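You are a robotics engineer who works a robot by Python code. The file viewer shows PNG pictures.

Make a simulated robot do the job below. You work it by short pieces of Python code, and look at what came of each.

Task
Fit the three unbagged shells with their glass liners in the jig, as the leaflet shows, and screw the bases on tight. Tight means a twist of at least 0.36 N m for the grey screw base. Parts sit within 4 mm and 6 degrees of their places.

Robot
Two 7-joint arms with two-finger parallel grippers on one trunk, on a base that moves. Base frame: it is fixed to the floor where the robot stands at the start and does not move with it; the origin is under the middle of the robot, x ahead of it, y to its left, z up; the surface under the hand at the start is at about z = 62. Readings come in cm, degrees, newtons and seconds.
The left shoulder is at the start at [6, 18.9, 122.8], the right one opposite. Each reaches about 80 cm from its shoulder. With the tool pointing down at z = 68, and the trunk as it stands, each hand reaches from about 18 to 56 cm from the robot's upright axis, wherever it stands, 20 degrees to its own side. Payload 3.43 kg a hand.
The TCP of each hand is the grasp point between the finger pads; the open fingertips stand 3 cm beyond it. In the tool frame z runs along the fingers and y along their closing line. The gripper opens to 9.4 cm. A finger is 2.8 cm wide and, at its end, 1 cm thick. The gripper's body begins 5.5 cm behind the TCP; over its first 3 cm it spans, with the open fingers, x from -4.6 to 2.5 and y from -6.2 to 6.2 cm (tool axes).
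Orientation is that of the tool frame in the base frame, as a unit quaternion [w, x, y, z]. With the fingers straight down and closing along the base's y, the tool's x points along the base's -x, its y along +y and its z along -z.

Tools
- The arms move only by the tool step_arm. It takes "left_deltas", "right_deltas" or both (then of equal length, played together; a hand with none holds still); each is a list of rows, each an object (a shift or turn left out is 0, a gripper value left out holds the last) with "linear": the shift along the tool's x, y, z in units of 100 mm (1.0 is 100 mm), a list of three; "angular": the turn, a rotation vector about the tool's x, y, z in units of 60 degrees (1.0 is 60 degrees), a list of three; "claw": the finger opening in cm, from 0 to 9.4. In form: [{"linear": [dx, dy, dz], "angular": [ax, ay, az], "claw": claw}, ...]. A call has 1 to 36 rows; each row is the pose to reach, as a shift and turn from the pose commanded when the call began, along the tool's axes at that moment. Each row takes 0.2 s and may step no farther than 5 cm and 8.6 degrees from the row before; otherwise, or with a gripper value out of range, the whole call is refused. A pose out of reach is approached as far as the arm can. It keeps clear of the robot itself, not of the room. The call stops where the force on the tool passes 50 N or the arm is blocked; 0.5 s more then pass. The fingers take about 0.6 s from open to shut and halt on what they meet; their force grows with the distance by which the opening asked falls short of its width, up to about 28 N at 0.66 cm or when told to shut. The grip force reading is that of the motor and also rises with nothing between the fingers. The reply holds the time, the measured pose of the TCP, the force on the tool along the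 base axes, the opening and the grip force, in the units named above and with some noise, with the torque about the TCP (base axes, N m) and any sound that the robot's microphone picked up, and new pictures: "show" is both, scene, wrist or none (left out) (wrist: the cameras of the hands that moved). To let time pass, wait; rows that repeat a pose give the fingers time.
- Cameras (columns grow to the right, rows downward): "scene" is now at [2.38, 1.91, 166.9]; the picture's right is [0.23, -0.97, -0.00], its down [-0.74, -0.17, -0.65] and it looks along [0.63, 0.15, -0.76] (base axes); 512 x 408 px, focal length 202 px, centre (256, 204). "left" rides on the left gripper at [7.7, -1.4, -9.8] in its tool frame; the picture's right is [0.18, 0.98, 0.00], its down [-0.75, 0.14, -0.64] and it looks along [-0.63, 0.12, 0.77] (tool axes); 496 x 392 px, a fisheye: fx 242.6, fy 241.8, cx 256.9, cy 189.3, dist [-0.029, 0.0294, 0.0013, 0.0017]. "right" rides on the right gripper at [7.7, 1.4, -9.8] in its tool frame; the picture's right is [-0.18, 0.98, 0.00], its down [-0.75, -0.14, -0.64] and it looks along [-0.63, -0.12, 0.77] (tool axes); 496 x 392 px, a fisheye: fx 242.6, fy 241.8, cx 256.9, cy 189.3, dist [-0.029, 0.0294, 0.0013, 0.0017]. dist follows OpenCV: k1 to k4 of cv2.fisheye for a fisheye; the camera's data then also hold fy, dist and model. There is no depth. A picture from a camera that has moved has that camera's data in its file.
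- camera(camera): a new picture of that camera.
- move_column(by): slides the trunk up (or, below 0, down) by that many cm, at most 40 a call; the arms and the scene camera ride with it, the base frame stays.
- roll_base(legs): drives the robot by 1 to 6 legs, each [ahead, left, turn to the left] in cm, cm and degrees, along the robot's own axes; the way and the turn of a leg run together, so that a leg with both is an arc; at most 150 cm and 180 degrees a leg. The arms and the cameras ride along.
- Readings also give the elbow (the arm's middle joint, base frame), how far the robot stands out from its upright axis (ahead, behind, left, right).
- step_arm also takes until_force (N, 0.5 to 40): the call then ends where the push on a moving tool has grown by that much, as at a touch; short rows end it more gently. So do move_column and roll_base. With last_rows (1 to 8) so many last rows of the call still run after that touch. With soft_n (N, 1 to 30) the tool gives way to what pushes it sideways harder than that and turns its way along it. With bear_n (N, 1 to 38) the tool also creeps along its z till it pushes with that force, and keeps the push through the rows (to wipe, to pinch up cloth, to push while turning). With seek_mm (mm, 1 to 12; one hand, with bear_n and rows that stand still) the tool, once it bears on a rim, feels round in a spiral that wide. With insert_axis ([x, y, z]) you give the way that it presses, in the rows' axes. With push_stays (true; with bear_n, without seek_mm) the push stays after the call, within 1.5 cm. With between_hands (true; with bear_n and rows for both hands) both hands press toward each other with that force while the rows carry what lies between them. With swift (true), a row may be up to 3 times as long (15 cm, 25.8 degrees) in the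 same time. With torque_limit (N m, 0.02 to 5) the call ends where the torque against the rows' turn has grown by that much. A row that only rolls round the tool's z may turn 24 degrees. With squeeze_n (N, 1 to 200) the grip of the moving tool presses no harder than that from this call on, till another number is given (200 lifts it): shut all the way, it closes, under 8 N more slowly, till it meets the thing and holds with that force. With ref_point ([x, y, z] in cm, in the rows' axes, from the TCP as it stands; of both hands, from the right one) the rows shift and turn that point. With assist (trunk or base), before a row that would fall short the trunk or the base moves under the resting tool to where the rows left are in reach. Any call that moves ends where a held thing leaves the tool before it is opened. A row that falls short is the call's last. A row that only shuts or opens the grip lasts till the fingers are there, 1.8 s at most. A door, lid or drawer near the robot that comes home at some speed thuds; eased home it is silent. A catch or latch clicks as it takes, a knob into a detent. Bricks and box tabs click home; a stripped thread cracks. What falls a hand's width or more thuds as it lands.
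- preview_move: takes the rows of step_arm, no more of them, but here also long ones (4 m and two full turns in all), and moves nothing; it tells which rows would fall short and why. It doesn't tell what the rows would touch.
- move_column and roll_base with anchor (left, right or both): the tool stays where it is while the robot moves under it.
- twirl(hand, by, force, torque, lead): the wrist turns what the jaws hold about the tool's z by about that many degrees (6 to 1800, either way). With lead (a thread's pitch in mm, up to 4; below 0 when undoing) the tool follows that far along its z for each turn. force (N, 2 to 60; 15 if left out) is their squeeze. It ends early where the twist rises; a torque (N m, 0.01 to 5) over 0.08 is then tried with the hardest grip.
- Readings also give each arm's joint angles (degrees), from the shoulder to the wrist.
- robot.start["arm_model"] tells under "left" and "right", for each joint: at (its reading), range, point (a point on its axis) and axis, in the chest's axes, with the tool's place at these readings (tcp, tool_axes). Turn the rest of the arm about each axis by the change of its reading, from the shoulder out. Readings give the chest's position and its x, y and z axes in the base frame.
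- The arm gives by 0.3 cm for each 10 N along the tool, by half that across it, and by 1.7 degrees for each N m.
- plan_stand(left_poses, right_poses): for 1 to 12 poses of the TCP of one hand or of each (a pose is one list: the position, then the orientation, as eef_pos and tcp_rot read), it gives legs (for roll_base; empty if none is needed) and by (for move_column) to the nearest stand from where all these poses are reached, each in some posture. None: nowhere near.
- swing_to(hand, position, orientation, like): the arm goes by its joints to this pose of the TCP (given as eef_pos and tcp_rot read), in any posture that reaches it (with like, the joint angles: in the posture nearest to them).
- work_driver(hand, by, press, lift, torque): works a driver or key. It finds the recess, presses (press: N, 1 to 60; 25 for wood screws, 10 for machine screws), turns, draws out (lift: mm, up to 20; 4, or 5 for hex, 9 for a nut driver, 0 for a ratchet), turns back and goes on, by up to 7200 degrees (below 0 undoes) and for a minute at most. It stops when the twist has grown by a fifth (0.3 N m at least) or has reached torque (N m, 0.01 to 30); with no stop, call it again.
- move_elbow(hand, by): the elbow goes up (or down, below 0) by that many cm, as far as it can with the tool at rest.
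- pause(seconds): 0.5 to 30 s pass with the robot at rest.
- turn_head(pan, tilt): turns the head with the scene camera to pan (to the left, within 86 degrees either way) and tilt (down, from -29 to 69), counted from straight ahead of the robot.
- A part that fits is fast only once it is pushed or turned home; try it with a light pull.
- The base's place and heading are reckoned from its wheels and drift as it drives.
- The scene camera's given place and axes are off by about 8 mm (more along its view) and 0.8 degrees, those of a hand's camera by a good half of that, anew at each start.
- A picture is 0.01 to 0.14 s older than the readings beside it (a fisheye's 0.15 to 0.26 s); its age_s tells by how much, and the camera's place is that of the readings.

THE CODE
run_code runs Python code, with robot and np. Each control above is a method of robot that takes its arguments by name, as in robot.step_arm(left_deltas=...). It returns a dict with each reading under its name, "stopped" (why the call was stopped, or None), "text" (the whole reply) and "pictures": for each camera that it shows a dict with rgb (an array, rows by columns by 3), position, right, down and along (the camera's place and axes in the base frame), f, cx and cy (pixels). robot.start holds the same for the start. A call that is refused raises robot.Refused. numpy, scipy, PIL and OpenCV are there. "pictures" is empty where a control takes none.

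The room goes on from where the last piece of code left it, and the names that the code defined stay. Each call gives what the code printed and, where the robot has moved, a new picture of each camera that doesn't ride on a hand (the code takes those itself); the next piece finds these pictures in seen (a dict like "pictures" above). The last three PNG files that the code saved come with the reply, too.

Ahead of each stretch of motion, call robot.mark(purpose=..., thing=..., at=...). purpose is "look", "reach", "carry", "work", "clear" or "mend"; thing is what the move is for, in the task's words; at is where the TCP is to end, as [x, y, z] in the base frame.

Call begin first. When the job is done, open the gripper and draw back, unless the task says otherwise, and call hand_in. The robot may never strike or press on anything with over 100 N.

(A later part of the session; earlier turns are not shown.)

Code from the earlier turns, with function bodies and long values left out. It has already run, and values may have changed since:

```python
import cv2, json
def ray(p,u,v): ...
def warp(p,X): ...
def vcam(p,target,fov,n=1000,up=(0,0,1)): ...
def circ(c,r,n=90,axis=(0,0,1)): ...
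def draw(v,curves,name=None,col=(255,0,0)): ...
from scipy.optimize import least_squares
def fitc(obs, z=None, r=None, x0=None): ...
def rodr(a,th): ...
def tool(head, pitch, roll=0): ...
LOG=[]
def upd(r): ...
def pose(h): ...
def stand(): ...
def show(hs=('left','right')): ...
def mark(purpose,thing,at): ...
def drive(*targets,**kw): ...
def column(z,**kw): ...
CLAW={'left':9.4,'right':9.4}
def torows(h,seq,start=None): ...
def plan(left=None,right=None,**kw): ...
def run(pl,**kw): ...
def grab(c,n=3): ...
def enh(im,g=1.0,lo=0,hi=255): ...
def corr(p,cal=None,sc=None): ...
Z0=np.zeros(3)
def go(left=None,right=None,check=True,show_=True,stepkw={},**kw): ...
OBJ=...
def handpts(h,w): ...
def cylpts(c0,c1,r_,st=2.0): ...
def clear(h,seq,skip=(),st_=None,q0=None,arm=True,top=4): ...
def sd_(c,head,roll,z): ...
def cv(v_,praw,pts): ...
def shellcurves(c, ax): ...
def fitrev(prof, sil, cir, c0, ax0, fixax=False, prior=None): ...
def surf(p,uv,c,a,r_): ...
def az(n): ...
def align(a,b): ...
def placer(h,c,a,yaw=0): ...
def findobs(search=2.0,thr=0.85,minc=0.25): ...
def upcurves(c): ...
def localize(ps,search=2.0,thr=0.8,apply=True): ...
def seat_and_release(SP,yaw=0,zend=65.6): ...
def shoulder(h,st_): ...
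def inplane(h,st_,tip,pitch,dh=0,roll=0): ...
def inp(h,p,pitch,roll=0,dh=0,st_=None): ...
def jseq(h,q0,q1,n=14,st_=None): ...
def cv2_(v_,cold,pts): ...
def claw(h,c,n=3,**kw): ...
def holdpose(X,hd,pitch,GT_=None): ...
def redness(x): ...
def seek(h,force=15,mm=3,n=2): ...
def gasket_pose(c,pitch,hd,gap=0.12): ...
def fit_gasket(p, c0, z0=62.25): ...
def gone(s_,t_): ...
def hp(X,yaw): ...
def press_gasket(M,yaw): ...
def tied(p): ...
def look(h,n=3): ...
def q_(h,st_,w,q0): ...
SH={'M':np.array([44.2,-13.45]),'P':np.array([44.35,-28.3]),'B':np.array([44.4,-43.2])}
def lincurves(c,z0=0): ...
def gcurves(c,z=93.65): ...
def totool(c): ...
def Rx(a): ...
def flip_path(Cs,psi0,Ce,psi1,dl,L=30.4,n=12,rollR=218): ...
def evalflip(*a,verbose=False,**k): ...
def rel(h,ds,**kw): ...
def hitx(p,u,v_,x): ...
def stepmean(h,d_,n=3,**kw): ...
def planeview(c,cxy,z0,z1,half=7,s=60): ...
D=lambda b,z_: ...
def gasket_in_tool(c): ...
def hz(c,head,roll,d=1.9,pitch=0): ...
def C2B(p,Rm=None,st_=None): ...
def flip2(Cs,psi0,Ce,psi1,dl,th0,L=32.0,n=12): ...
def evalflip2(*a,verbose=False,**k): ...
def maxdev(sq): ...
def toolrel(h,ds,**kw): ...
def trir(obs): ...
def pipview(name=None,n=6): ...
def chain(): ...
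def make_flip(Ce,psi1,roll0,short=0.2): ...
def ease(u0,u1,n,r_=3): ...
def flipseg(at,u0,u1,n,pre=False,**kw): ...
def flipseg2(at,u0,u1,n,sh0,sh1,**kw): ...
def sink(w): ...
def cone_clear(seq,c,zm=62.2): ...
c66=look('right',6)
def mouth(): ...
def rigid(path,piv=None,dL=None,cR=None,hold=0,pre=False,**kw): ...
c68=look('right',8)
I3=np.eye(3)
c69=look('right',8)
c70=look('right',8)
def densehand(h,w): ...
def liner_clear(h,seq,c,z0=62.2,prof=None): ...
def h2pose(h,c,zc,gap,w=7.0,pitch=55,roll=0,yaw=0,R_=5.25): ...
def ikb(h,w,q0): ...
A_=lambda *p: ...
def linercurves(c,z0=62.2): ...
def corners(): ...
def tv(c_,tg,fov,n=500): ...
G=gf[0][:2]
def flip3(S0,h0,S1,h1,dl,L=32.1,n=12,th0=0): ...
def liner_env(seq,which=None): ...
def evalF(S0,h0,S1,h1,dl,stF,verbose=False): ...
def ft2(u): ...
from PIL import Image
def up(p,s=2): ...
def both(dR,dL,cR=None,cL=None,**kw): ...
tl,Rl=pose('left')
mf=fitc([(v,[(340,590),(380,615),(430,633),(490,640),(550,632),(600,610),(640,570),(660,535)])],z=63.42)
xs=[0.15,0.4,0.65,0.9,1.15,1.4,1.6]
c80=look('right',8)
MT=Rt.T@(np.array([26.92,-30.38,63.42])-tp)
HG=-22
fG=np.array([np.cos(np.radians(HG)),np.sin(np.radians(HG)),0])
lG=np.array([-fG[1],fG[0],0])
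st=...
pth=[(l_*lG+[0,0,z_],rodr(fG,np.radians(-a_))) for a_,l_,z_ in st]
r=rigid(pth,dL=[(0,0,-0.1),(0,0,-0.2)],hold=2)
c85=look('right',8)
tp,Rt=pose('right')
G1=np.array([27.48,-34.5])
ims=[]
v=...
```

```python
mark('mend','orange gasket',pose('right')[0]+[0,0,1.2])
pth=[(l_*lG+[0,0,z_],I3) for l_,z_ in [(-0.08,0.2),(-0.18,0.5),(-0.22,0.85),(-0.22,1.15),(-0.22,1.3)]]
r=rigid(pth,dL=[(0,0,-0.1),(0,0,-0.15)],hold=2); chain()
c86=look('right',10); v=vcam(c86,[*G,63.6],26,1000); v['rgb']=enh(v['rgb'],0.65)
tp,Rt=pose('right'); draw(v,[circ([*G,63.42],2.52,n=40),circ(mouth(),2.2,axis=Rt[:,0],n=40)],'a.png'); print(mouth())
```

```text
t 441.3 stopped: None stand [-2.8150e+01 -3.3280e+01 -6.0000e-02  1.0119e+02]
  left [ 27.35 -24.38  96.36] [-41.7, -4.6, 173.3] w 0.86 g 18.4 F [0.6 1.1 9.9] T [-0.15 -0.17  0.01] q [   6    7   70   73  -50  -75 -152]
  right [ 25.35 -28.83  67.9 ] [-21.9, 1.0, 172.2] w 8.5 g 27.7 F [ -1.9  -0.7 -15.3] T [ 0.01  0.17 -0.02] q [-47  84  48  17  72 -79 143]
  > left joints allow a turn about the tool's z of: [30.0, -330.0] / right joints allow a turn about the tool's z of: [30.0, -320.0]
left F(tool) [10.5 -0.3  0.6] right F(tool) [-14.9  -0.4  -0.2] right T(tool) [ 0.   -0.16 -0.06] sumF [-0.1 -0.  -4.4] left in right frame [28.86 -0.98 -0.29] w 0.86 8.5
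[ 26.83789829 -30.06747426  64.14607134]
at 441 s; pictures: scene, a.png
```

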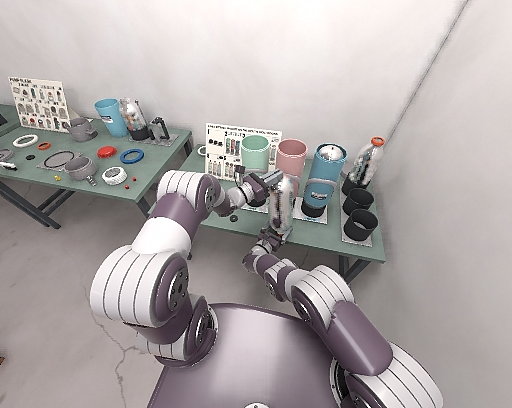

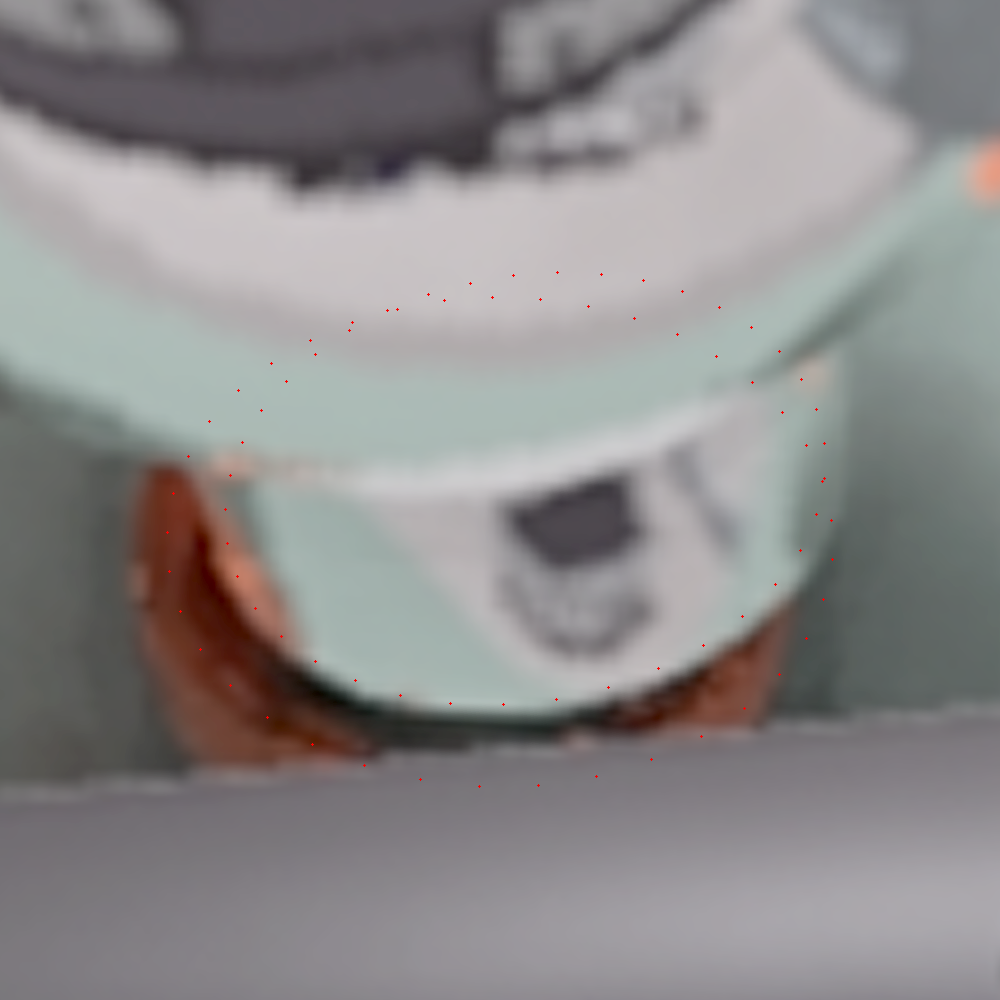

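```python
mp=[(215,535),(243,612),(310,672),(400,706),(500,716),(600,701),(700,661),(780,602),(828,530),(843,450)]
tp,Rt=pose('right')
vt=totool(dict(v,tcp=c86['tcp']))
for xm in (-3.9,-3.7,-3.5):
    P=np.array([(lambda d:vt['position']+d*(xm-vt['position'][0])/d[0])(ray(vt,*p_)) for p_ in mp])
    s=least_squares(lambda x:np.hypot(P[:,1]-x[0],P[:,2]-x[1])-x[2],[0,1.9,2.3]); print(xm,s.x.round(2),np.abs(s.fun).max().round(2),(tp+Rt@[xm,*s.x[:2]]).round(2))
v2=vcam(c86,[*G,63.6],26,1000); v2['rgb']=enh(v2['rgb'],0.8,0,150); draw(v2,[],'b.png')
# L1 reference
vr=vcam(c68,[*G1,63.6],26,1000); vr['rgb']=enh(vr['rgb'],0.65); draw(vr,[],'a.png')
```

```text
-3.9 [0.09 2.05 2.33] 0.01 [ 26.96 -30.14  64.01]
-3.7 [0.11 1.85 2.29] 0.01 [ 26.78 -30.06  64.22]
-3.5 [0.14 1.65 2.25] 0.01 [ 26.59 -29.98  64.42]
at 441 s; pictures: b.png, a.png
```

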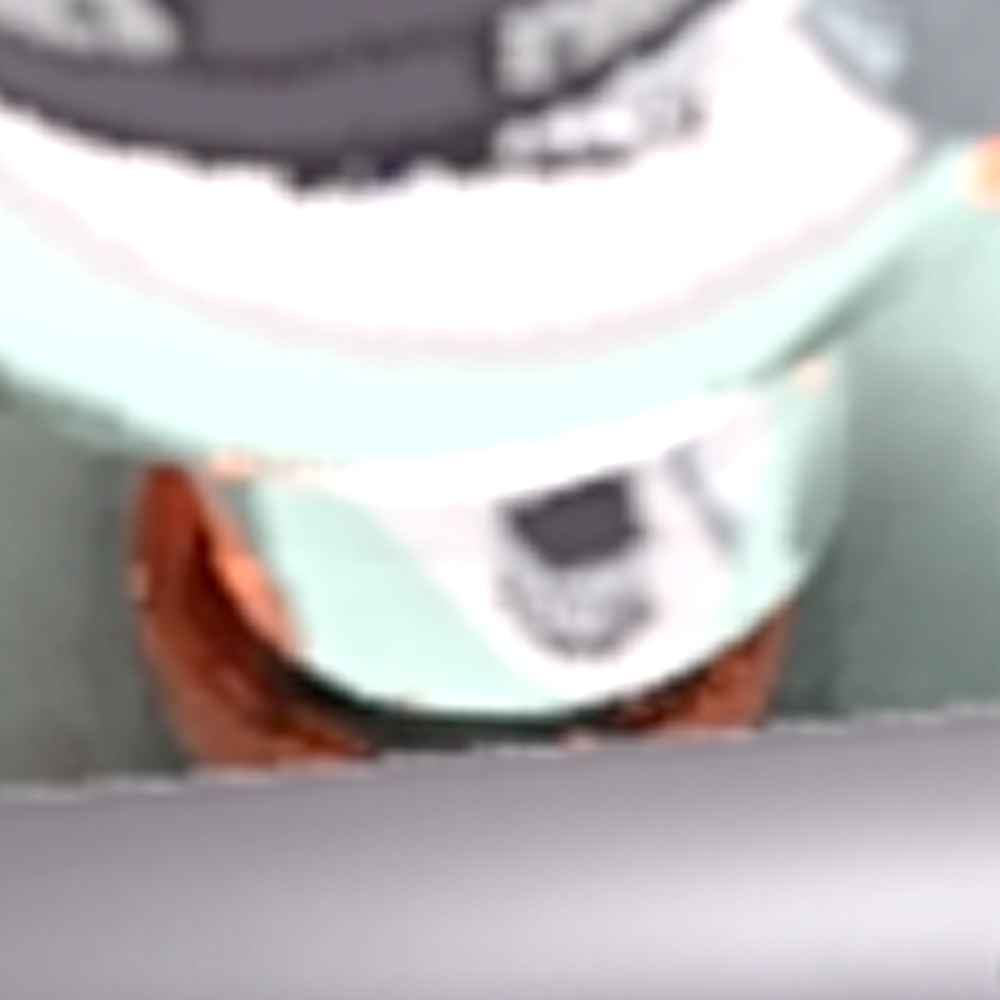

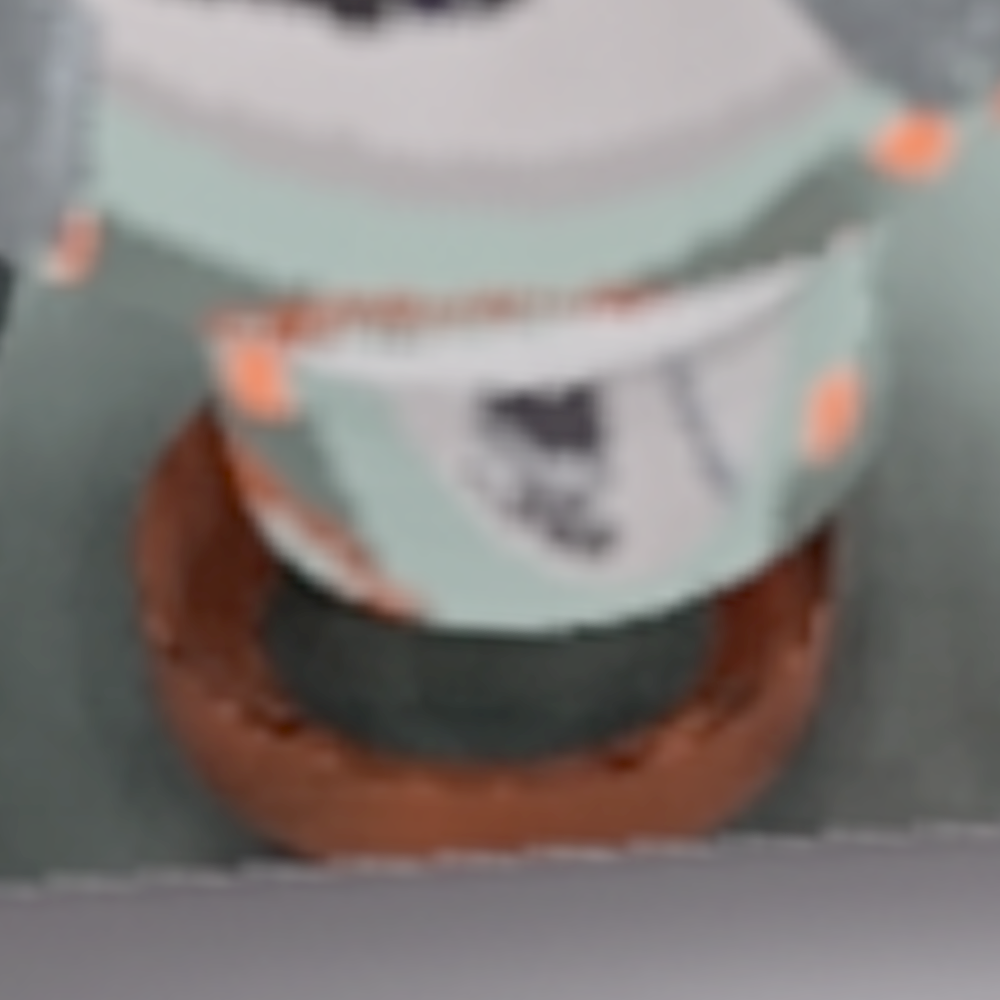

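```python
mp1=[(235,480),(270,555),(330,595),(420,622),(520,632),(620,620),(720,590),(820,535),(865,480),(885,400)]
vt1=totool(dict(vr,tcp=c68['tcp']))
for xm in (-2.4,-2.2,-2.0):
    P=np.array([(lambda d:vt1['position']+d*(xm-vt1['position'][0])/d[0])(ray(vt1,*p_)) for p_ in mp1])
    s=least_squares(lambda x:np.hypot(P[:,1]-x[0],P[:,2]-x[1])-x[2],[0,1.9,2.3]); print(xm,s.x.round(2),np.abs(s.fun).max().round(2))
def unwrap(c_,zs=1.9,x0=-5,x1=9,half=6.5,s=55):
    q=totool(c_); o_=q['position']; e=np.array([0,0-o_[1],zs-o_[2]]); e/=np.linalg.norm(e); n=np.array([0,e[2],-e[1]])
    us=np.arange(-half,half,1/s); xs=np.arange(x1,x0,-1/s)
    X=np.array([0,0,zs])+us[None,:,None]*n+xs[:,None,None]*np.array([1.,0,0])
    im=enh(warp(q,X),0.8).copy()
    for x_ in range(x0+1,x1):
        cv2.putText(im,str(x_),(0,int((x1-x_)*s)+4),0,0.45,(255,0,0),1)
        for u_ in range(-6,7): cv2.drawMarker(im,(int((u_+half)*s),int((x1-x_)*s)),(255,0,0),cv2.MARKER_CROSS,4,1)
    return im
Image.fromarray(np.hstack([unwrap(c68,x0=-8,x1=7),unwrap(c86,x0=-8,x1=7)])).save('a.png')
v6=vcam(c66,[28.4,-24.55,63.0],30,900); v6['rgb']=enh(v6['rgb'],0.65); draw(v6,[],'b.png')
```

```text
-2.4 [0.06 2.29 2.32] 0.05
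-2.2 [0.08 2.05 2.27] 0.05
-2.0 [0.11 1.81 2.22] 0.05
at 441 s; pictures: a.png, b.png
```

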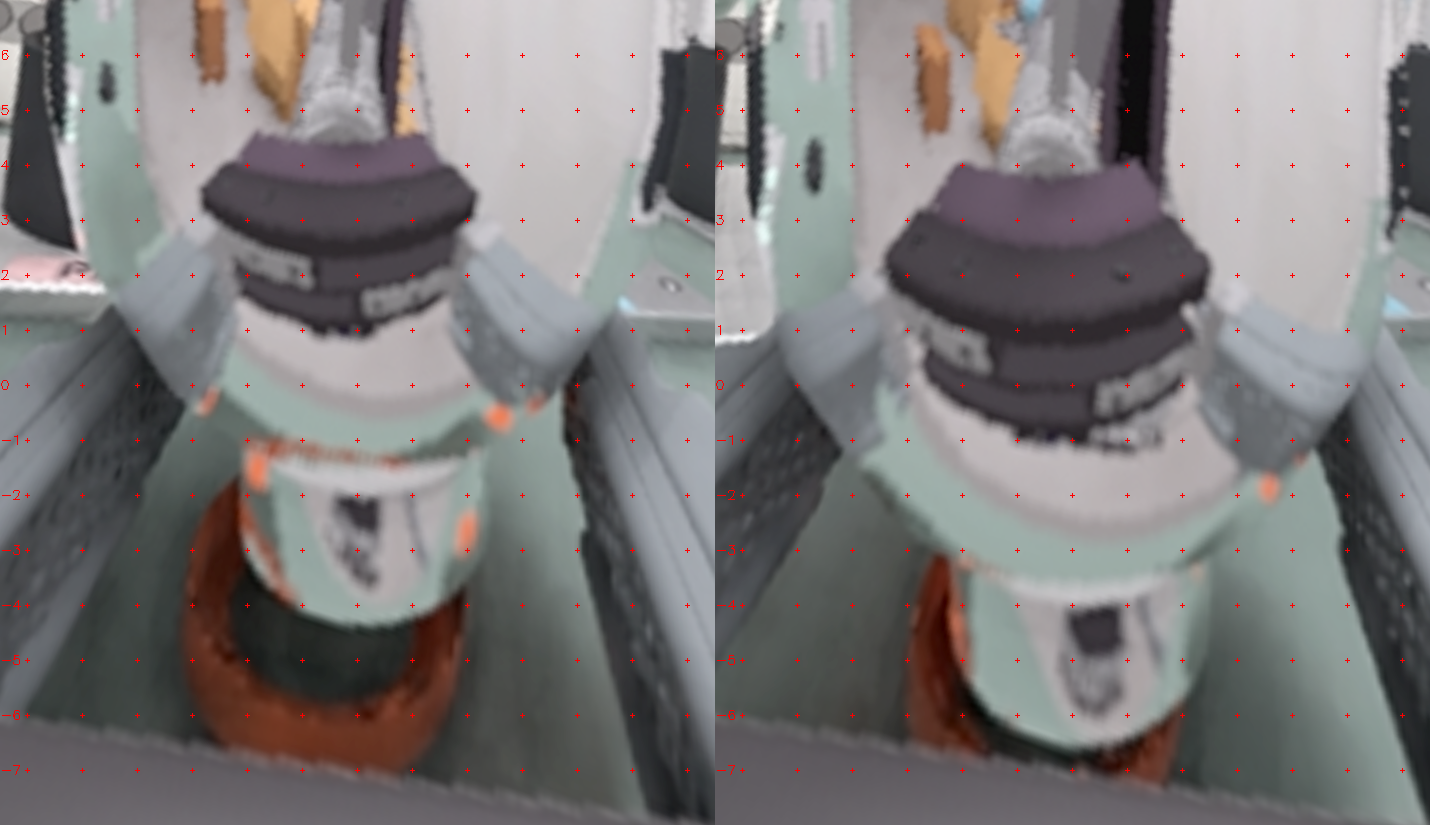

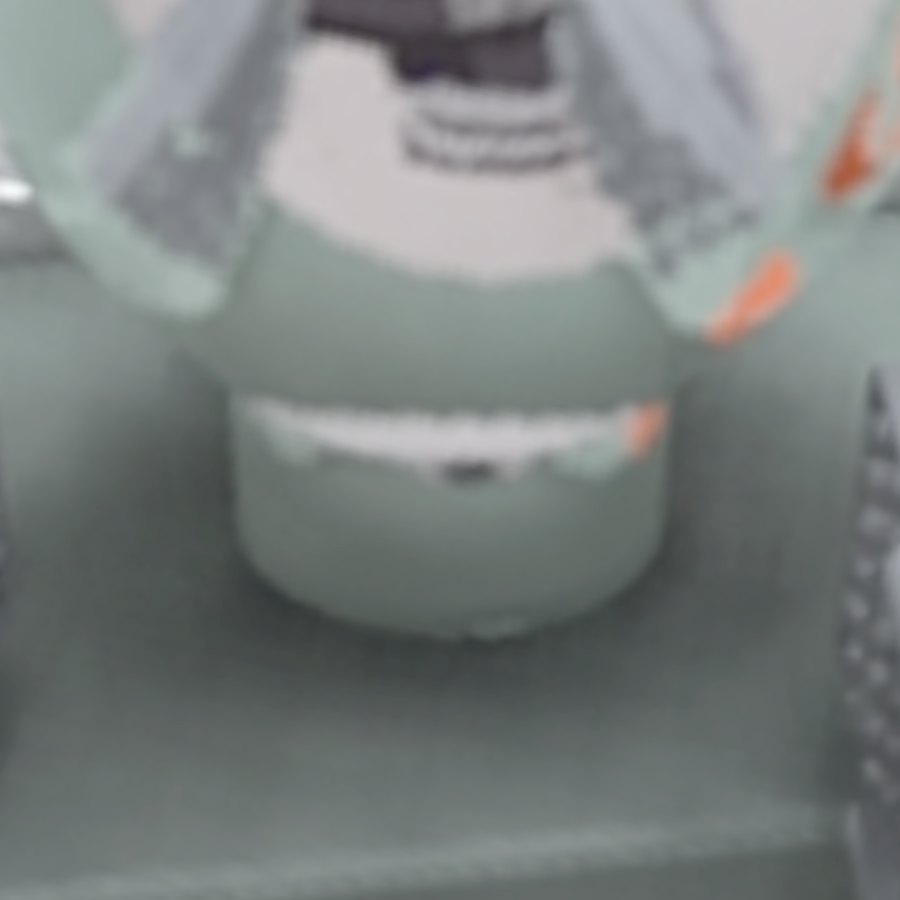

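```python
prof=np.array([[-1,2.55],[2.0,2.55]])
print('L1'); g1,_=fitrev(prof,[(vr,[(140,600),(152,670),(828,620),(822,670)])],[(vr,1.22,2.55,[(137,540),(160,470),(200,420),(838,540)]),(vr,1.22,2.45,[(175,655),(230,705),(320,750),(430,768),(600,765),(700,725),(800,650)])],np.array([*G1,62.2]),[0,0,1],fixax=True,prior=np.array([0.003,0.003,10]))
print('L2'); g2,_=fitrev(prof,[(v,[(135,600),(148,660),(795,620),(786,670)])],[(v,1.22,2.55,[(133,540),(145,480)]),(v,1.22,2.45,[(165,640),(205,695),(300,752),(690,715)])],np.array([*G,62.2]),[0,0,1],fixax=True,prior=np.array([0.003,0.003,10]))
t1,R1=c68['tcp']; m1=t1+R1@[-2.1,0.1,1.93]; t1b,R1b=c69['tcp']; m1b=t1b+R1b@[-2.1,0.1,1.93]
f1=np.array([np.cos(np.radians(-16)),np.sin(np.radians(-16)),0]); l1=np.array([-f1[1],f1[0],0])
print('L1 hover off',((m1-g1)@f1).round(2),((m1-g1)@l1).round(2),m1[2].round(2),'dip',((m1b-g1)@f1).round(2),((m1b-g1)@l1).round(2),m1b[2].round(2))
MT=np.array([-3.35,0.15,1.5]); m2=mouth(); print('L2 off',((m2-g2)@fG).round(2),((m2-g2)@lG).round(2),m2[2].round(2))
draw(v,[circ(g2+[0,0,1.22],2.55,n=60),circ(g2+[0,0,0.2],2.55,n=60)],'a.png')
```

```text
L1
fit [ 27.54 -34.44  62.2 ] [0. 0. 1.] tilt 0.0 res [-0.02 -0.02 -0.07 -0.06  0.04  0.08  0.12  0.07 -0.06 -0.03 -0.    0.05
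  0.01  0.03 -0.02]
L2
fit [ 27.12 -29.75  62.2 ] [0. 0. 1.] tilt 0.0 res [-0.   -0.01 -0.   -0.02  0.03  0.02 -0.01 -0.03  0.    0.02]
L1 hover off -0.02 -0.45 64.59 dip -0.29 -0.04 63.38
L2 off -0.54 -0.41 64.58
at 441 s; pictures: a.png
```

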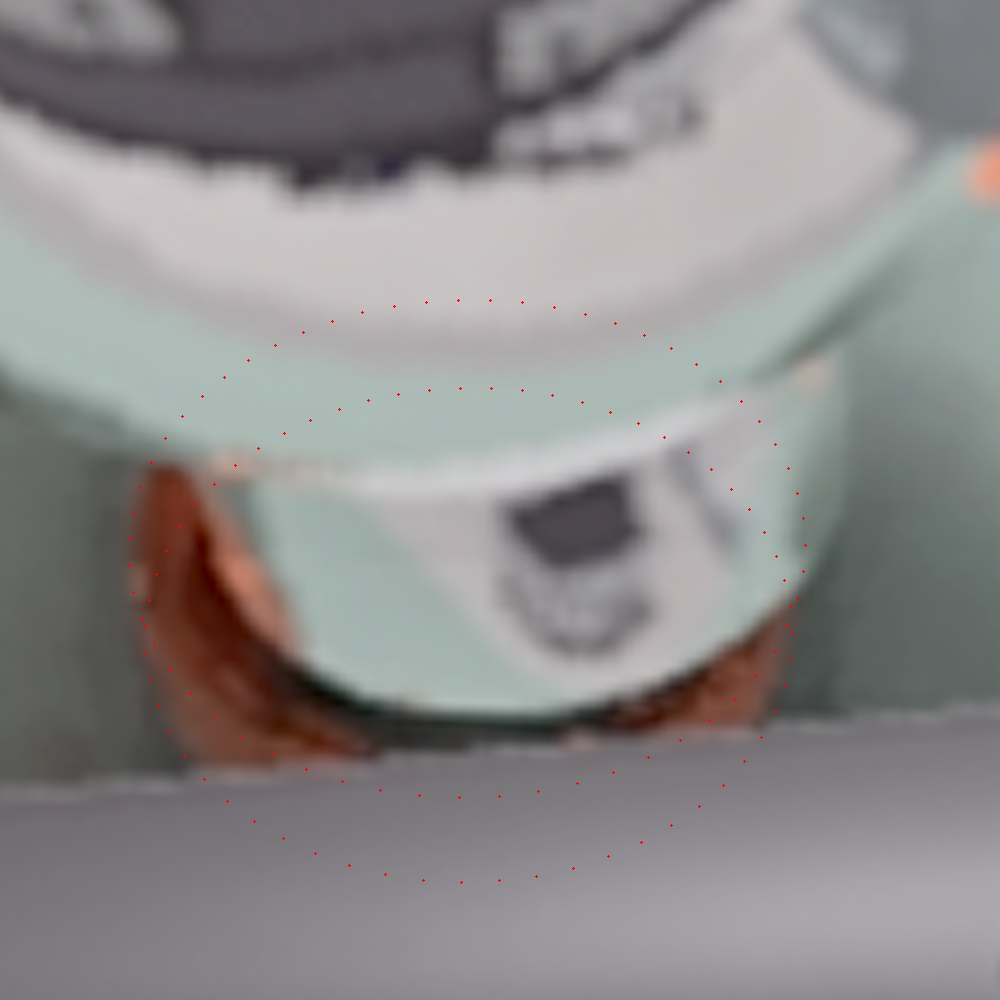

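```python
G=g2[:2].copy()
mark('work','orange gasket',pose('right')[0]+0.38*fG+0.45*lG-[0,0,1.25])
pth=[(f_*fG+l_*lG+[0,0,-z_],I3) for f_,l_,z_ in [(0.2,0.03,0.05),(0.4,0.08,0.2),(0.4,0.1,0.45),(0.4,0.15,0.7),(0.4,0.25,0.9),(0.4,0.35,1.05),(0.4,0.43,1.17),(0.4,0.47,1.25)]]
r=rigid(pth,dL=[(0,0,0.1),(0,0,0.15)],hold=2); chain()
c87=look('right',8); v=vcam(c87,[*G,63.6],26,900); v['rgb']=enh(v['rgb'],0.65)
tp,Rt=pose('right'); draw(v,[circ([*G,63.42],2.55,n=40)],'a.png'); m2=mouth(); print('L2 off',((m2-g2)@fG).round(2),((m2-g2)@lG).round(2),m2[2].round(2))
```

```text
t 443.4 stopped: None stand [-2.8150e+01 -3.3280e+01 -6.0000e-02  1.0119e+02]
  left [ 27.99 -23.97  95.37] [-41.6, -4.7, 173.3] w 0.86 g 18.1 F [ 2.3  1.5 11.3] T [-0.23 -0.2   0.04] q [   6   10   70   71  -50  -76 -152]
  right [ 26.08 -28.56  66.8 ] [-22.1, 1.0, 172.2] w 8.5 g 27.9 F [ -1.4  -1.6 -15.7] T [-0.1   0.17 -0.03] q [-47  89  43  15  72 -78 141]
  > left joints allow a turn about the tool's z of: [30.0, -330.0] / right joints allow a turn about the tool's z of: [30.0, -320.0]
left F(tool) [12.2 -0.1  1.3] right F(tool) [-16.   -0.7   0.1] right T(tool) [-0.02 -0.13 -0.16] sumF [ 0.5 -0.3 -3.7] left in right frame [28.98 -1.07 -0.44] w 0.86 8.5
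L2 off 0.04 0.11 63.48
at 443 s; pictures: scene, a.png
```

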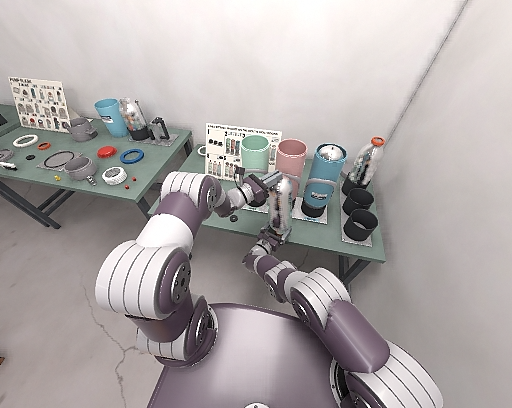

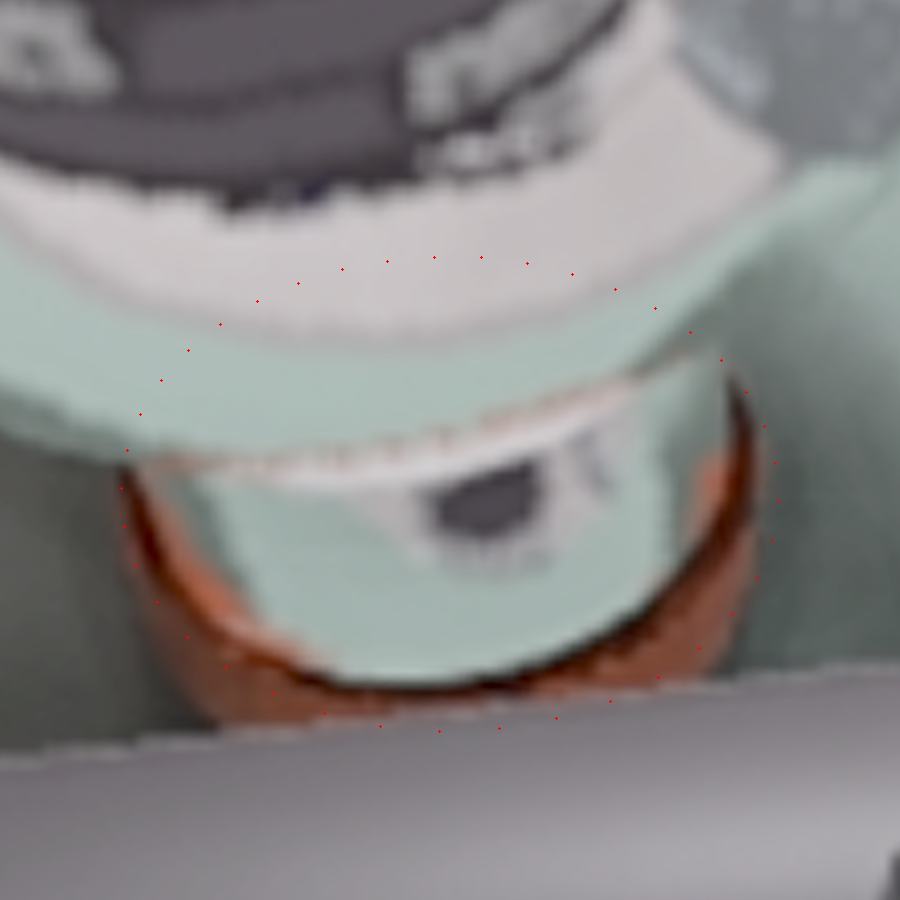

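```python
pth=[(np.array([0,0,-z_]),rodr(fG,np.radians(a_))) for a_,z_ in [(1,0.05),(3,0.15),(5.2,0.25),(7.2,0.35),(7.8,0.5),(7.8,0.7),(7.8,0.9),(7.8,1.05)]]
r=rigid(pth,dL=[(0,0,0.05*i) for i in range(1,5)],hold=2); chain()
c88=look('right',8); v=vcam(c88,[*G,63.6],30,900); v['rgb']=enh(v['rgb'],0.65)
tp,Rt=pose('right'); draw(v,[],'a.png'); print(mouth())
```

```text
t 445.5 stopped: None stand [-2.8210e+01 -3.3300e+01 -6.0000e-02  1.0118e+02]
  left [ 26.27 -28.23  94.86] [-42.1, -2.3, -179.3] w 0.85 g 18.1 F [-0.3  0.8 11.6] T [-0.15 -0.17  0.01] q [   0    6   73   74  -44  -72 -162]
  right [ 25.85 -28.9   66.03] [-22.0, 0.8, -179.7] w 8.5 g 28.3 F [ 1.5 -1.9 -8.5] T [ 0.27  0.1  -0.01] q [-47  91  41  16  72 -78 150]
  > left joints allow a turn about the tool's z of: [10.0, -340.0] / right joints allow a turn about the tool's z of: [20.0, -330.0] / heard: snap
left F(tool) [11.2 -0.4 -0.4] right F(tool) [-9.9  0.1  1.7] right T(tool) [-0.01 -0.2   0.21] sumF [1.  0.1 1.3] left in right frame [28.82 -0.94 -0.26] w 0.85 8.5
[ 27.14477518 -29.56661012  62.65839004]
at 446 s; pictures: scene, a.png
```

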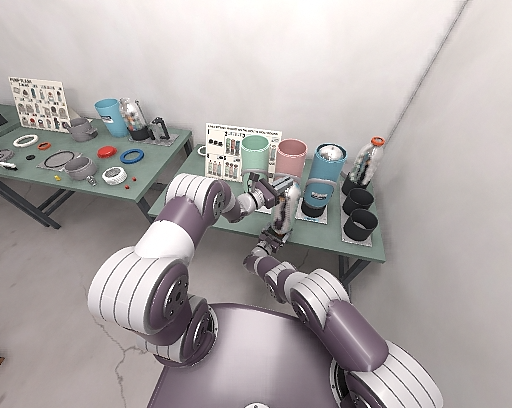

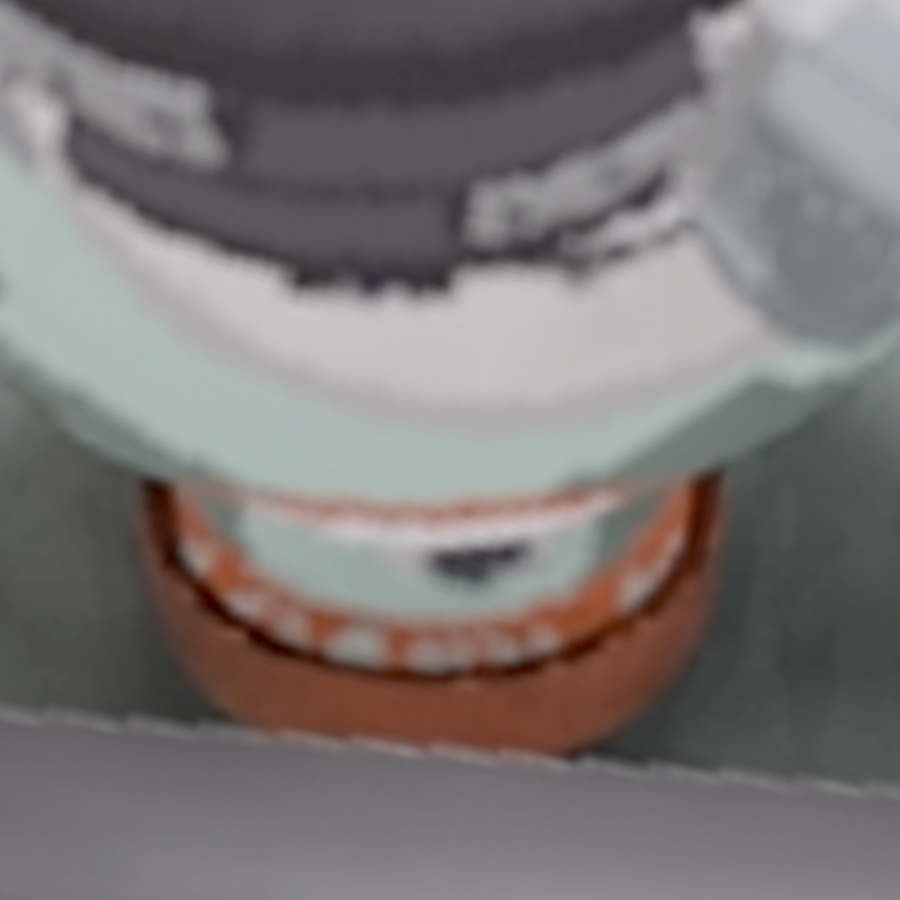

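```python
OBJ.pop('gasket',None); print(list(OBJ))
LS=np.array([27.17,-29.68]); dS=np.r_[LS-[27.38,-34.38],0]
preR=h2pose('right',LS,89.6,2.0); preL=h2pose('left',LS,89.9,2.0,roll=180)
tl,Rl=pose('left'); tp,Rt=pose('right'); f=Rt[:,2].copy(); f[2]=0; f/=np.linalg.norm(f)
WR=[(tp-0.3*f+[0,0,-0.7],Rt,9.4),(tp-7.5*f+[0,0,-0.5],tool(-20,0,177),9.4),(A_(15.7,-38,70)+dS,tool(0,0,145),8),(A_(16.5,-45,78)+dS,tool(30,5,105),7),(A_(20,-48,86)+dS,tool(62,20,60),7),(A_(25,-47,91)+dS,tool(85,42,20),7),(*preR,7)]
WL=[(tl+[0,0,0.45],Rl,0.72),(tl+[0,0,0.6],Rl,1.7),(tl+[0,0,1.5],Rl,2.5),(tl+[0,0.8,2.9],tool(-60,4,180),4.5),(A_(26.6,-28.5,97.2)+dS,tool(-74,22,180),7),(A_(27.2,-26,94)+dS,tool(-86,45,180),7),(*preL,7)]
CLAW['left']=0.72; CLAW['right']=8.5
kw=dict(vl=[0.4,3,4.2,4.2,4.2,4.2,3],va=11,win=2)
pl=plan(right=WR,left=WL,**kw); print(len(pl['right']))
for h in pl: print(h,liner_clear(h,pl[h],LS)); clear(h,pl[h],top=3)
for a_,b_ in list(zip(pl['right'],pl['left']))[:7]: print((a_[0]-tp).round(2),round(a_[2],2),(b_[0]-tl).round(2),round(b_[2],2))
print(robot.preview_move(**{h+'_deltas':torows(h,pl[h]) for h in pl})['text'])
```

```text
['sockM', 'sockP', 'sockB', 'rack1', 'rack2', 'rack3', 'liner3', 'base1', 'base2', 'base3', 'mint', 'pink', 'blue', 'domeB']
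28
left [-0.3, -0.3, -0.3, -0.2, -0.0, 0.2, 0.4, 0.6, 0.9, 1.2, 1.6, 1.9, 2.2, 2.3, 2.2, 2.3, 2.2, 2.4, 2.4, 2.2, 2.1, 2.1, 2.2, 2.2, 1.9, 1.7, 1.7, 1.7]
left clearance [(4.0, 'hand', 'mint', 27), (6.1, 'hand', 'pink', 19), (6.7, 'wrist', 'mint', 27)]
   ik err 0.0 min margin 8 min|J6| 70 end q [   6   34   29   57 -143  -70 -112]
right [-0.1, 0.2, 0.4, 0.7, 1.9, 2.6, 2.6, 2.7, 3.3, 3.8, 4.4, 5.3, 6.2, 6.4, 6.3, 6.2, 6.1, 5.9, 5.8, 5.5, 5.2, 5.0, 4.8, 4.7, 4.0, 2.9, 2.0, 1.6]
right clearance [(0.0, 'hand', 'table', 0), (4.2, 'hand', 'blue', 27), (6.1, 'wrist', 'table', 0)]
   ik err 0.0 min margin 14 min|J6| 62 end q [  -2   40   14   69 -140  -62   71]
[-0.04  0.02 -0.1 ] 8.63 [0.   0.   0.06] 0.72
[-0.16  0.07 -0.36] 8.97 [0.   0.   0.23] 0.72
[-1.12  0.45 -0.59] 9.29 [0.   0.   0.42] 0.85
[-3.28  1.33 -0.61] 9.4 [0.   0.   0.52] 1.16
[-5.81  2.03 -0.37] 9.35 [0.   0.   0.61] 1.54
[-7.55  1.28  0.42] 9.11 [0.   0.   0.78] 1.85
[-8.61 -0.69  1.67] 8.72 [0.   0.   1.04] 2.09
every row is in reach
at 446 s; pictures: scene
```

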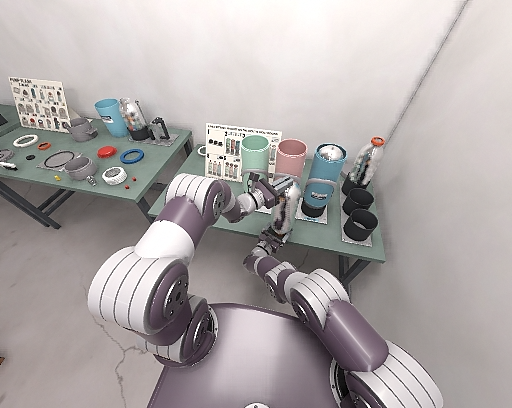

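```python
pl['right']=[(p,R_,9.4 if i<5 else w_) for i,(p,R_,w_) in enumerate(pl['right'])]
pl['left']=[(p,R_,0.72 if i<2 else max(w_,1.8)) for i,(p,R_,w_) in enumerate(pl['left'])]
mark('reach','glass liner',h2pose('right',LS,89.0,0.15)[0])
r=run(pl,swift=True); show()
cR=look('right',6); cL=look('left',6)
va_=vcam(cR,[*LS,89],70,750); vb_=vcam(cL,[*LS,91],80,750,up=(0,-1,0))
Image.fromarray(np.hstack([draw(va_,linercurves(LS)),draw(vb_,linercurves(LS))])).save('a.png')
Image.fromarray(planeview(cR,LS,80,95,7,65)).save('b.png')
```

```text
t 452.7 stopped: None stand [-2.7980e+01 -3.3350e+01 -6.0000e-02  1.0108e+02]
  left [ 27.02 -20.82  91.12] [-91.3, 55.4, 178.4] w 6.98 g 0.0 F [-0.9 -0.1  0.1] T [-0.01  0.01  0.02] q [   6   31   36   51 -144  -71 -111]
  right [ 27.23 -38.31  91.  ] [90.2, 55.2, 0.1] w 6.99 g 0.0 F [0.8 0.1 0.1] T [-0.   -0.01  0.01] q [  -2   38   17   68 -140  -62   71]
  > left joints allow a turn about the tool's z of: [60.0, -280.0] / right joints allow a turn about the tool's z of: [100.0, -250.0]
at 453 s; pictures: scene, a.png, b.png
```

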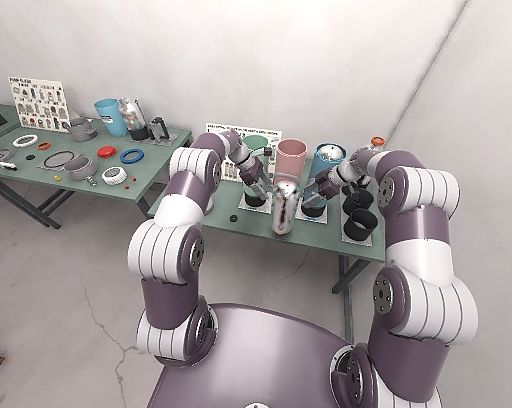

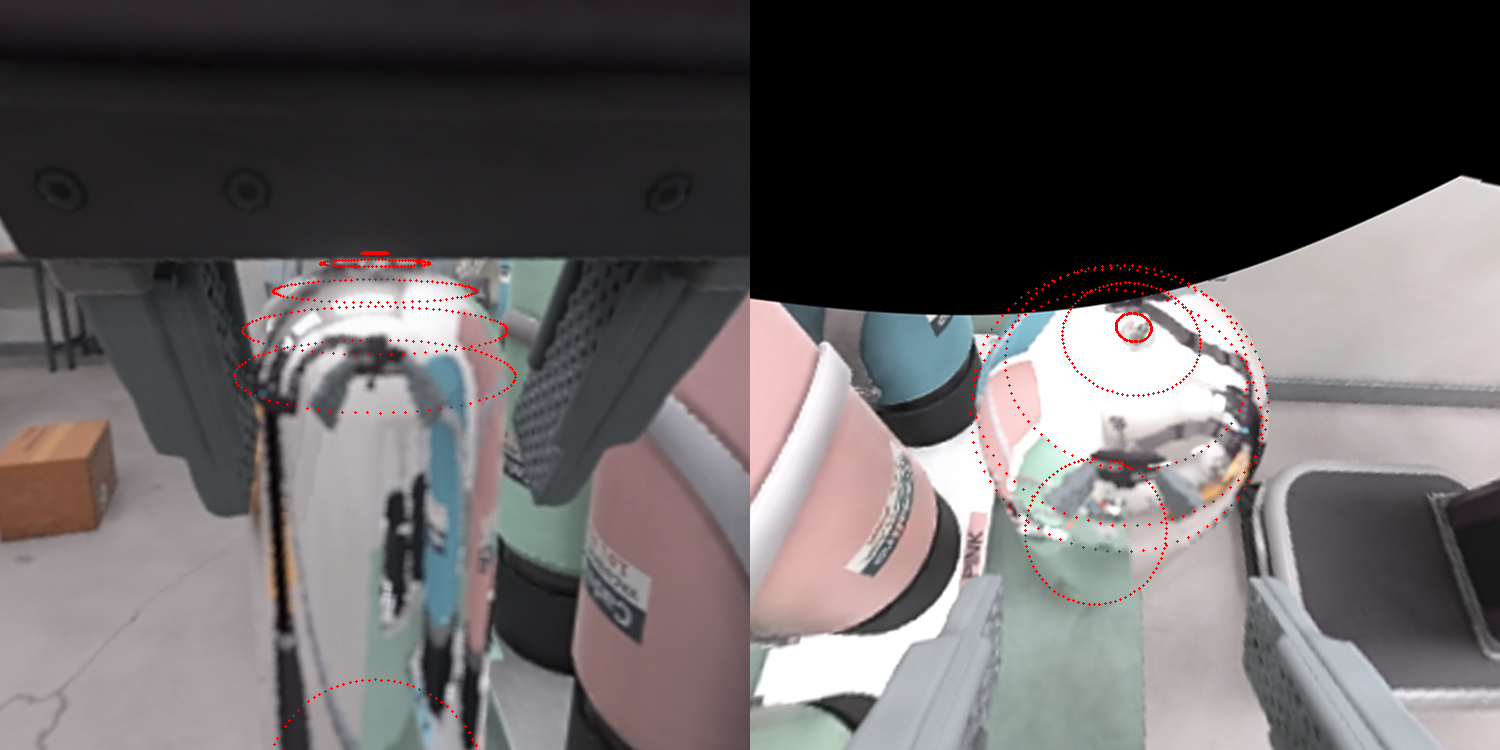

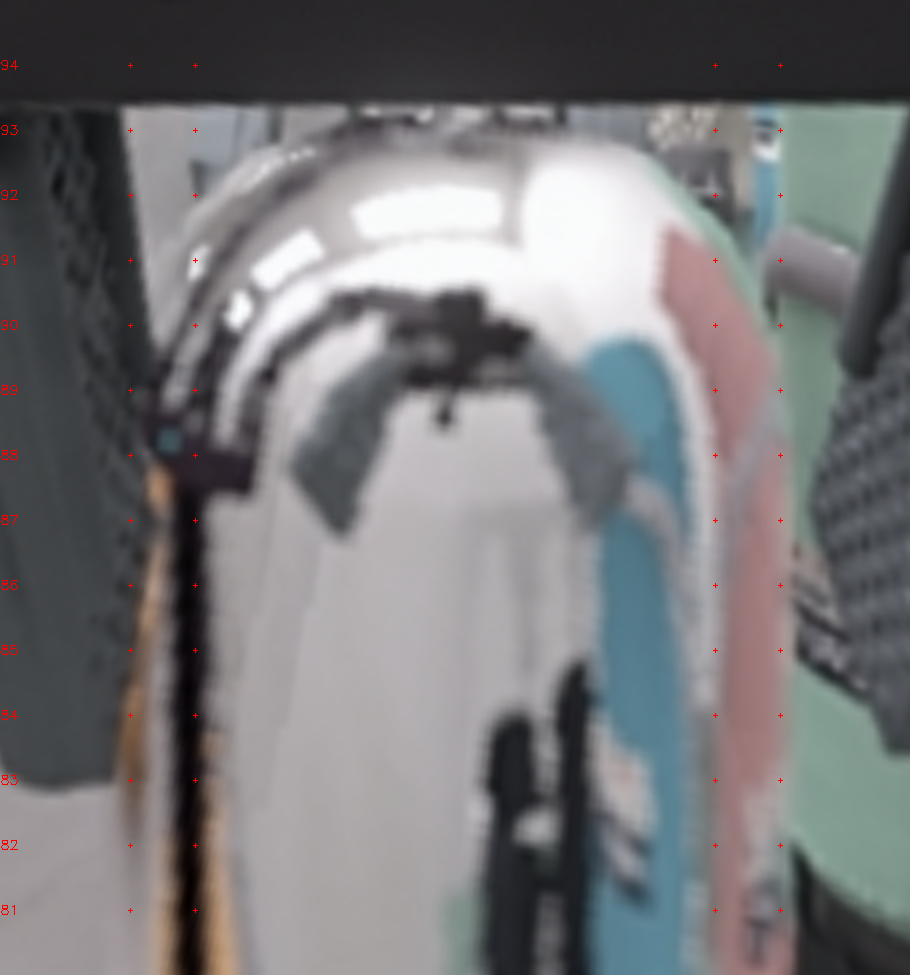

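```python
LS=np.array([27.1,-29.66])
gR=h2pose('right',LS,89.0,0.15); gL=h2pose('left',LS,89.0,0.15,roll=180)
r=go(right=[gR],left=[gL],vl=0.6,win=2)
print(corners())
r=upd(robot.step_arm(left_deltas=[{}]*4,right_deltas=[{}]*4,bear_n=18,between_hands=True)); show(); print(corners())
cR2=look('right',4); cL2=look('left',4)
cn_=corners(); gap_=np.linalg.norm(cn_['right']-cn_['left']); print(gap_)
if 7.0<gap_<8.2:
    mark('carry','glass liner',[44.35,-34.8,100.5])
    r=column(stand()[3]+3.0); show()
    cR3=look('right',4); cL3=look('left',4)
    Image.fromarray(np.vstack([np.hstack([tv(cR2,[-5,0,4],55),tv(cR3,[-5,0,4],55)]),np.hstack([tv(cL2,[6,0,2],60),tv(cL3,[6,0,2],60)])])).save('a.png')
```

```text
t 454.8 stopped: None stand [-2.7980e+01 -3.3350e+01 -6.0000e-02  1.0108e+02]
  left [ 27.15 -22.79  90.77] [-89.6, 55.2, -179.5] w 6.98 g 0.0 F [-0.8 -0.4 -0.1] T [-0.01  0.03  0.  ] q [   4   30   37   52 -142  -68 -110]
  right [ 27.16 -36.64  90.73] [90.2, 55.2, 0.1] w 6.99 g 0.0 F [ 0.7  0.7 -0.6] T [0.01 0.02 0.01] q [  -4   38   17   68 -139  -61   72]
  > left joints allow a turn about the tool's z of: [60.0, -280.0] / right joints allow a turn about the tool's z of: [100.0, -250.0]
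{'right': array([ 27.15181099, -33.820092  ,  89.0365205 ]), 'left': array([ 27.1624882 , -25.61449578,  89.07854238])}
t 456.0 stopped: None stand [-2.7980e+01 -3.3340e+01 -6.0000e-02  1.0108e+02]
  left [ 27.21 -23.27  90.9 ] [-90.1, 55.8, -180.0] w 7.16 g 8.2 F [-0.6 17.7  1.1] T [ 0.32 -0.07 -0.1 ] q [   3   30   37   52 -143  -68 -110]
  right [ 27.14 -36.24  91.04] [89.6, 55.9, 0.1] w 7.19 g 7.4 F [  1.8 -17.4  -0.5] T [-0.28  0.14 -0.04] q [  -5   38   17   68 -140  -60   74]
  > left joints allow a turn about the tool's z of: [60.0, -280.0] / right joints allow a turn about the tool's z of: [100.0, -250.0]
{'right': array([ 27.1656495 , -33.44423766,  89.31053072]), 'left': array([ 27.20463042, -26.07549443,  89.17635145])}
7.370067864257192
t 457.0 stopped: None stand [-2.8130e+01 -3.3220e+01 -6.0000e-02  1.0397e+02]
  left [ 27.29 -23.35  93.78] [-89.9, 55.8, -179.7] w 7.16 g 7.1 F [-0.4 16.9 -2.5] T [ 0.38 -0.09 -0.05] q [   3   30   36   52 -143  -68 -110]
  right [ 27.2  -36.17  93.69] [89.4, 56.1, 0.0] w 7.19 g 7.6 F [  1.8 -17.9  -1.1] T [-0.37  0.07 -0.04] q [  -5   38   17   68 -140  -60   74]
at 457 s; pictures: scene, a.png
```

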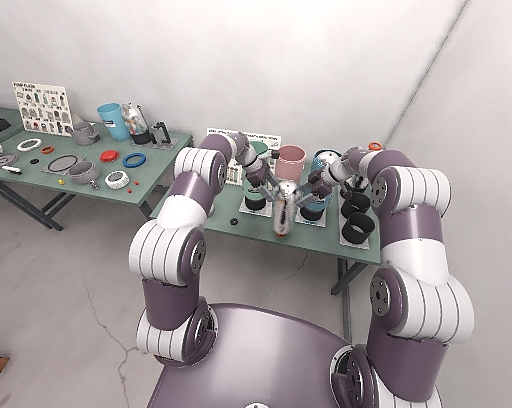

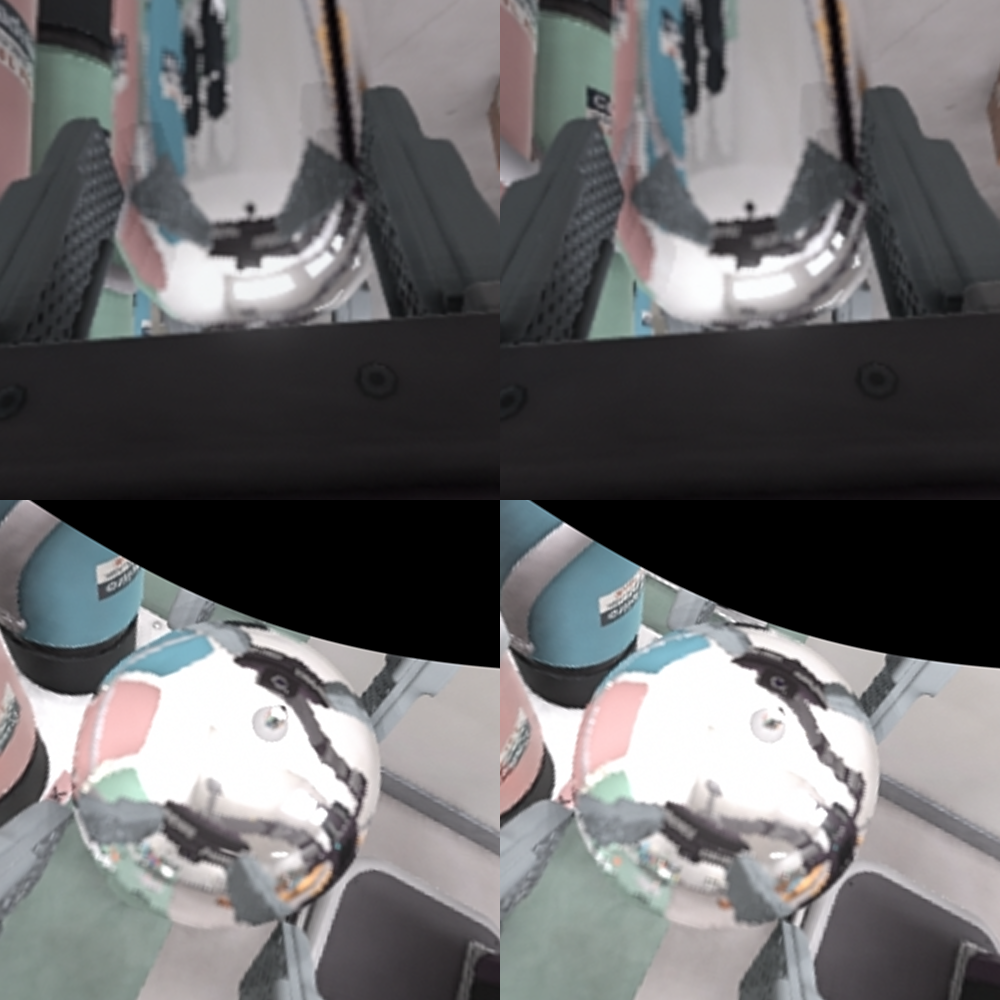

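```python
r=column(stand()[3]+35.2); show()
cn_=corners(); mid=(cn_['right']+cn_['left'])/2; print(mid)
st_=stand(); d_=SH['P']-mid[:2]
if not r['stopped'] and mid[2]>126.5:
    r=drive((st_[0]+d_[0],st_[1]+d_[1],st_[2])); show()
    ps=[grab('scene',6),grab('right',4),grab('left',4)]
    print(localize(ps)); cn_=corners(); mid=(cn_['right']+cn_['left'])/2; print(stand(),mid,SH['P']-mid[:2])
    sB=corr(grab('scene',8),sc=Z0); cRb=look('right',6); cLb=look('left',6)
    rims=[circ([*SH[k_],97.7],5.85) for k_ in 'MPB']
    lc=[circ([*mid[:2],mid[2]-26.9+h_],r_) for h_,r_ in((0,2.56),(7.5,5.17),(15,5.17))]
    a_=draw(vcam(sB,[*SH['P'],100],26,750),rims+lc); b_=draw(vcam(cRb,[*SH['P'],100],50,750),rims+lc)
    Image.fromarray(np.hstack([a_,b_])).save('a.png')
```

```text
t 462.0 stopped: None stand [-2.8010e+01 -3.3210e+01 -6.0000e-02  1.3919e+02]
  left [ 27.22 -23.28 128.98] [-89.9, 55.8, -179.7] w 7.16 g 7.7 F [-1.7 18.4 -1.8] T [ 0.38 -0.05 -0.12] q [   3   30   37   53 -143  -68 -110]
  right [ 27.11 -36.12 128.98] [89.3, 56.0, -0.2] w 7.18 g 7.2 F [  1.8 -18.9  -2.1] T [-0.35  0.03 -0.12] q [  -5   38   16   69 -140  -60   74]
[ 27.17765711 -29.70080958 127.25300423]
t 464.2 stopped: None stand [-10.39 -31.9   -0.55 139.19]
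  left [ 44.92 -22.52 128.86] [-90.5, 55.8, -179.9] w 7.17 g 7.6 F [-0.4 17.8 -2.2] T [ 0.35 -0.05 -0.07] q [   3   30   37   53 -143  -68 -110]
  right [ 44.74 -35.4  128.79] [89.2, 55.9, 0.1] w 7.19 g 7.0 F [  0.5 -16.7  -2.1] T [-0.36  0.03 -0.08] q [  -5   38   16   69 -140  -60   74]
shift [ 0.19 -0.03  0.28] n [13 16  3] med px 0.18 sd [0.04 0.18 0.15]
[ 0.19454957 -0.03431241  0.276963  ]
(np.float64(-10.04370796397072), np.float64(-31.986752468399153), np.float64(-0.27234412285926507), np.float64(139.19)) [ 45.172873   -28.780198   127.10094816] [-0.822873  0.480198]
at 464 s; pictures: scene, a.png
```

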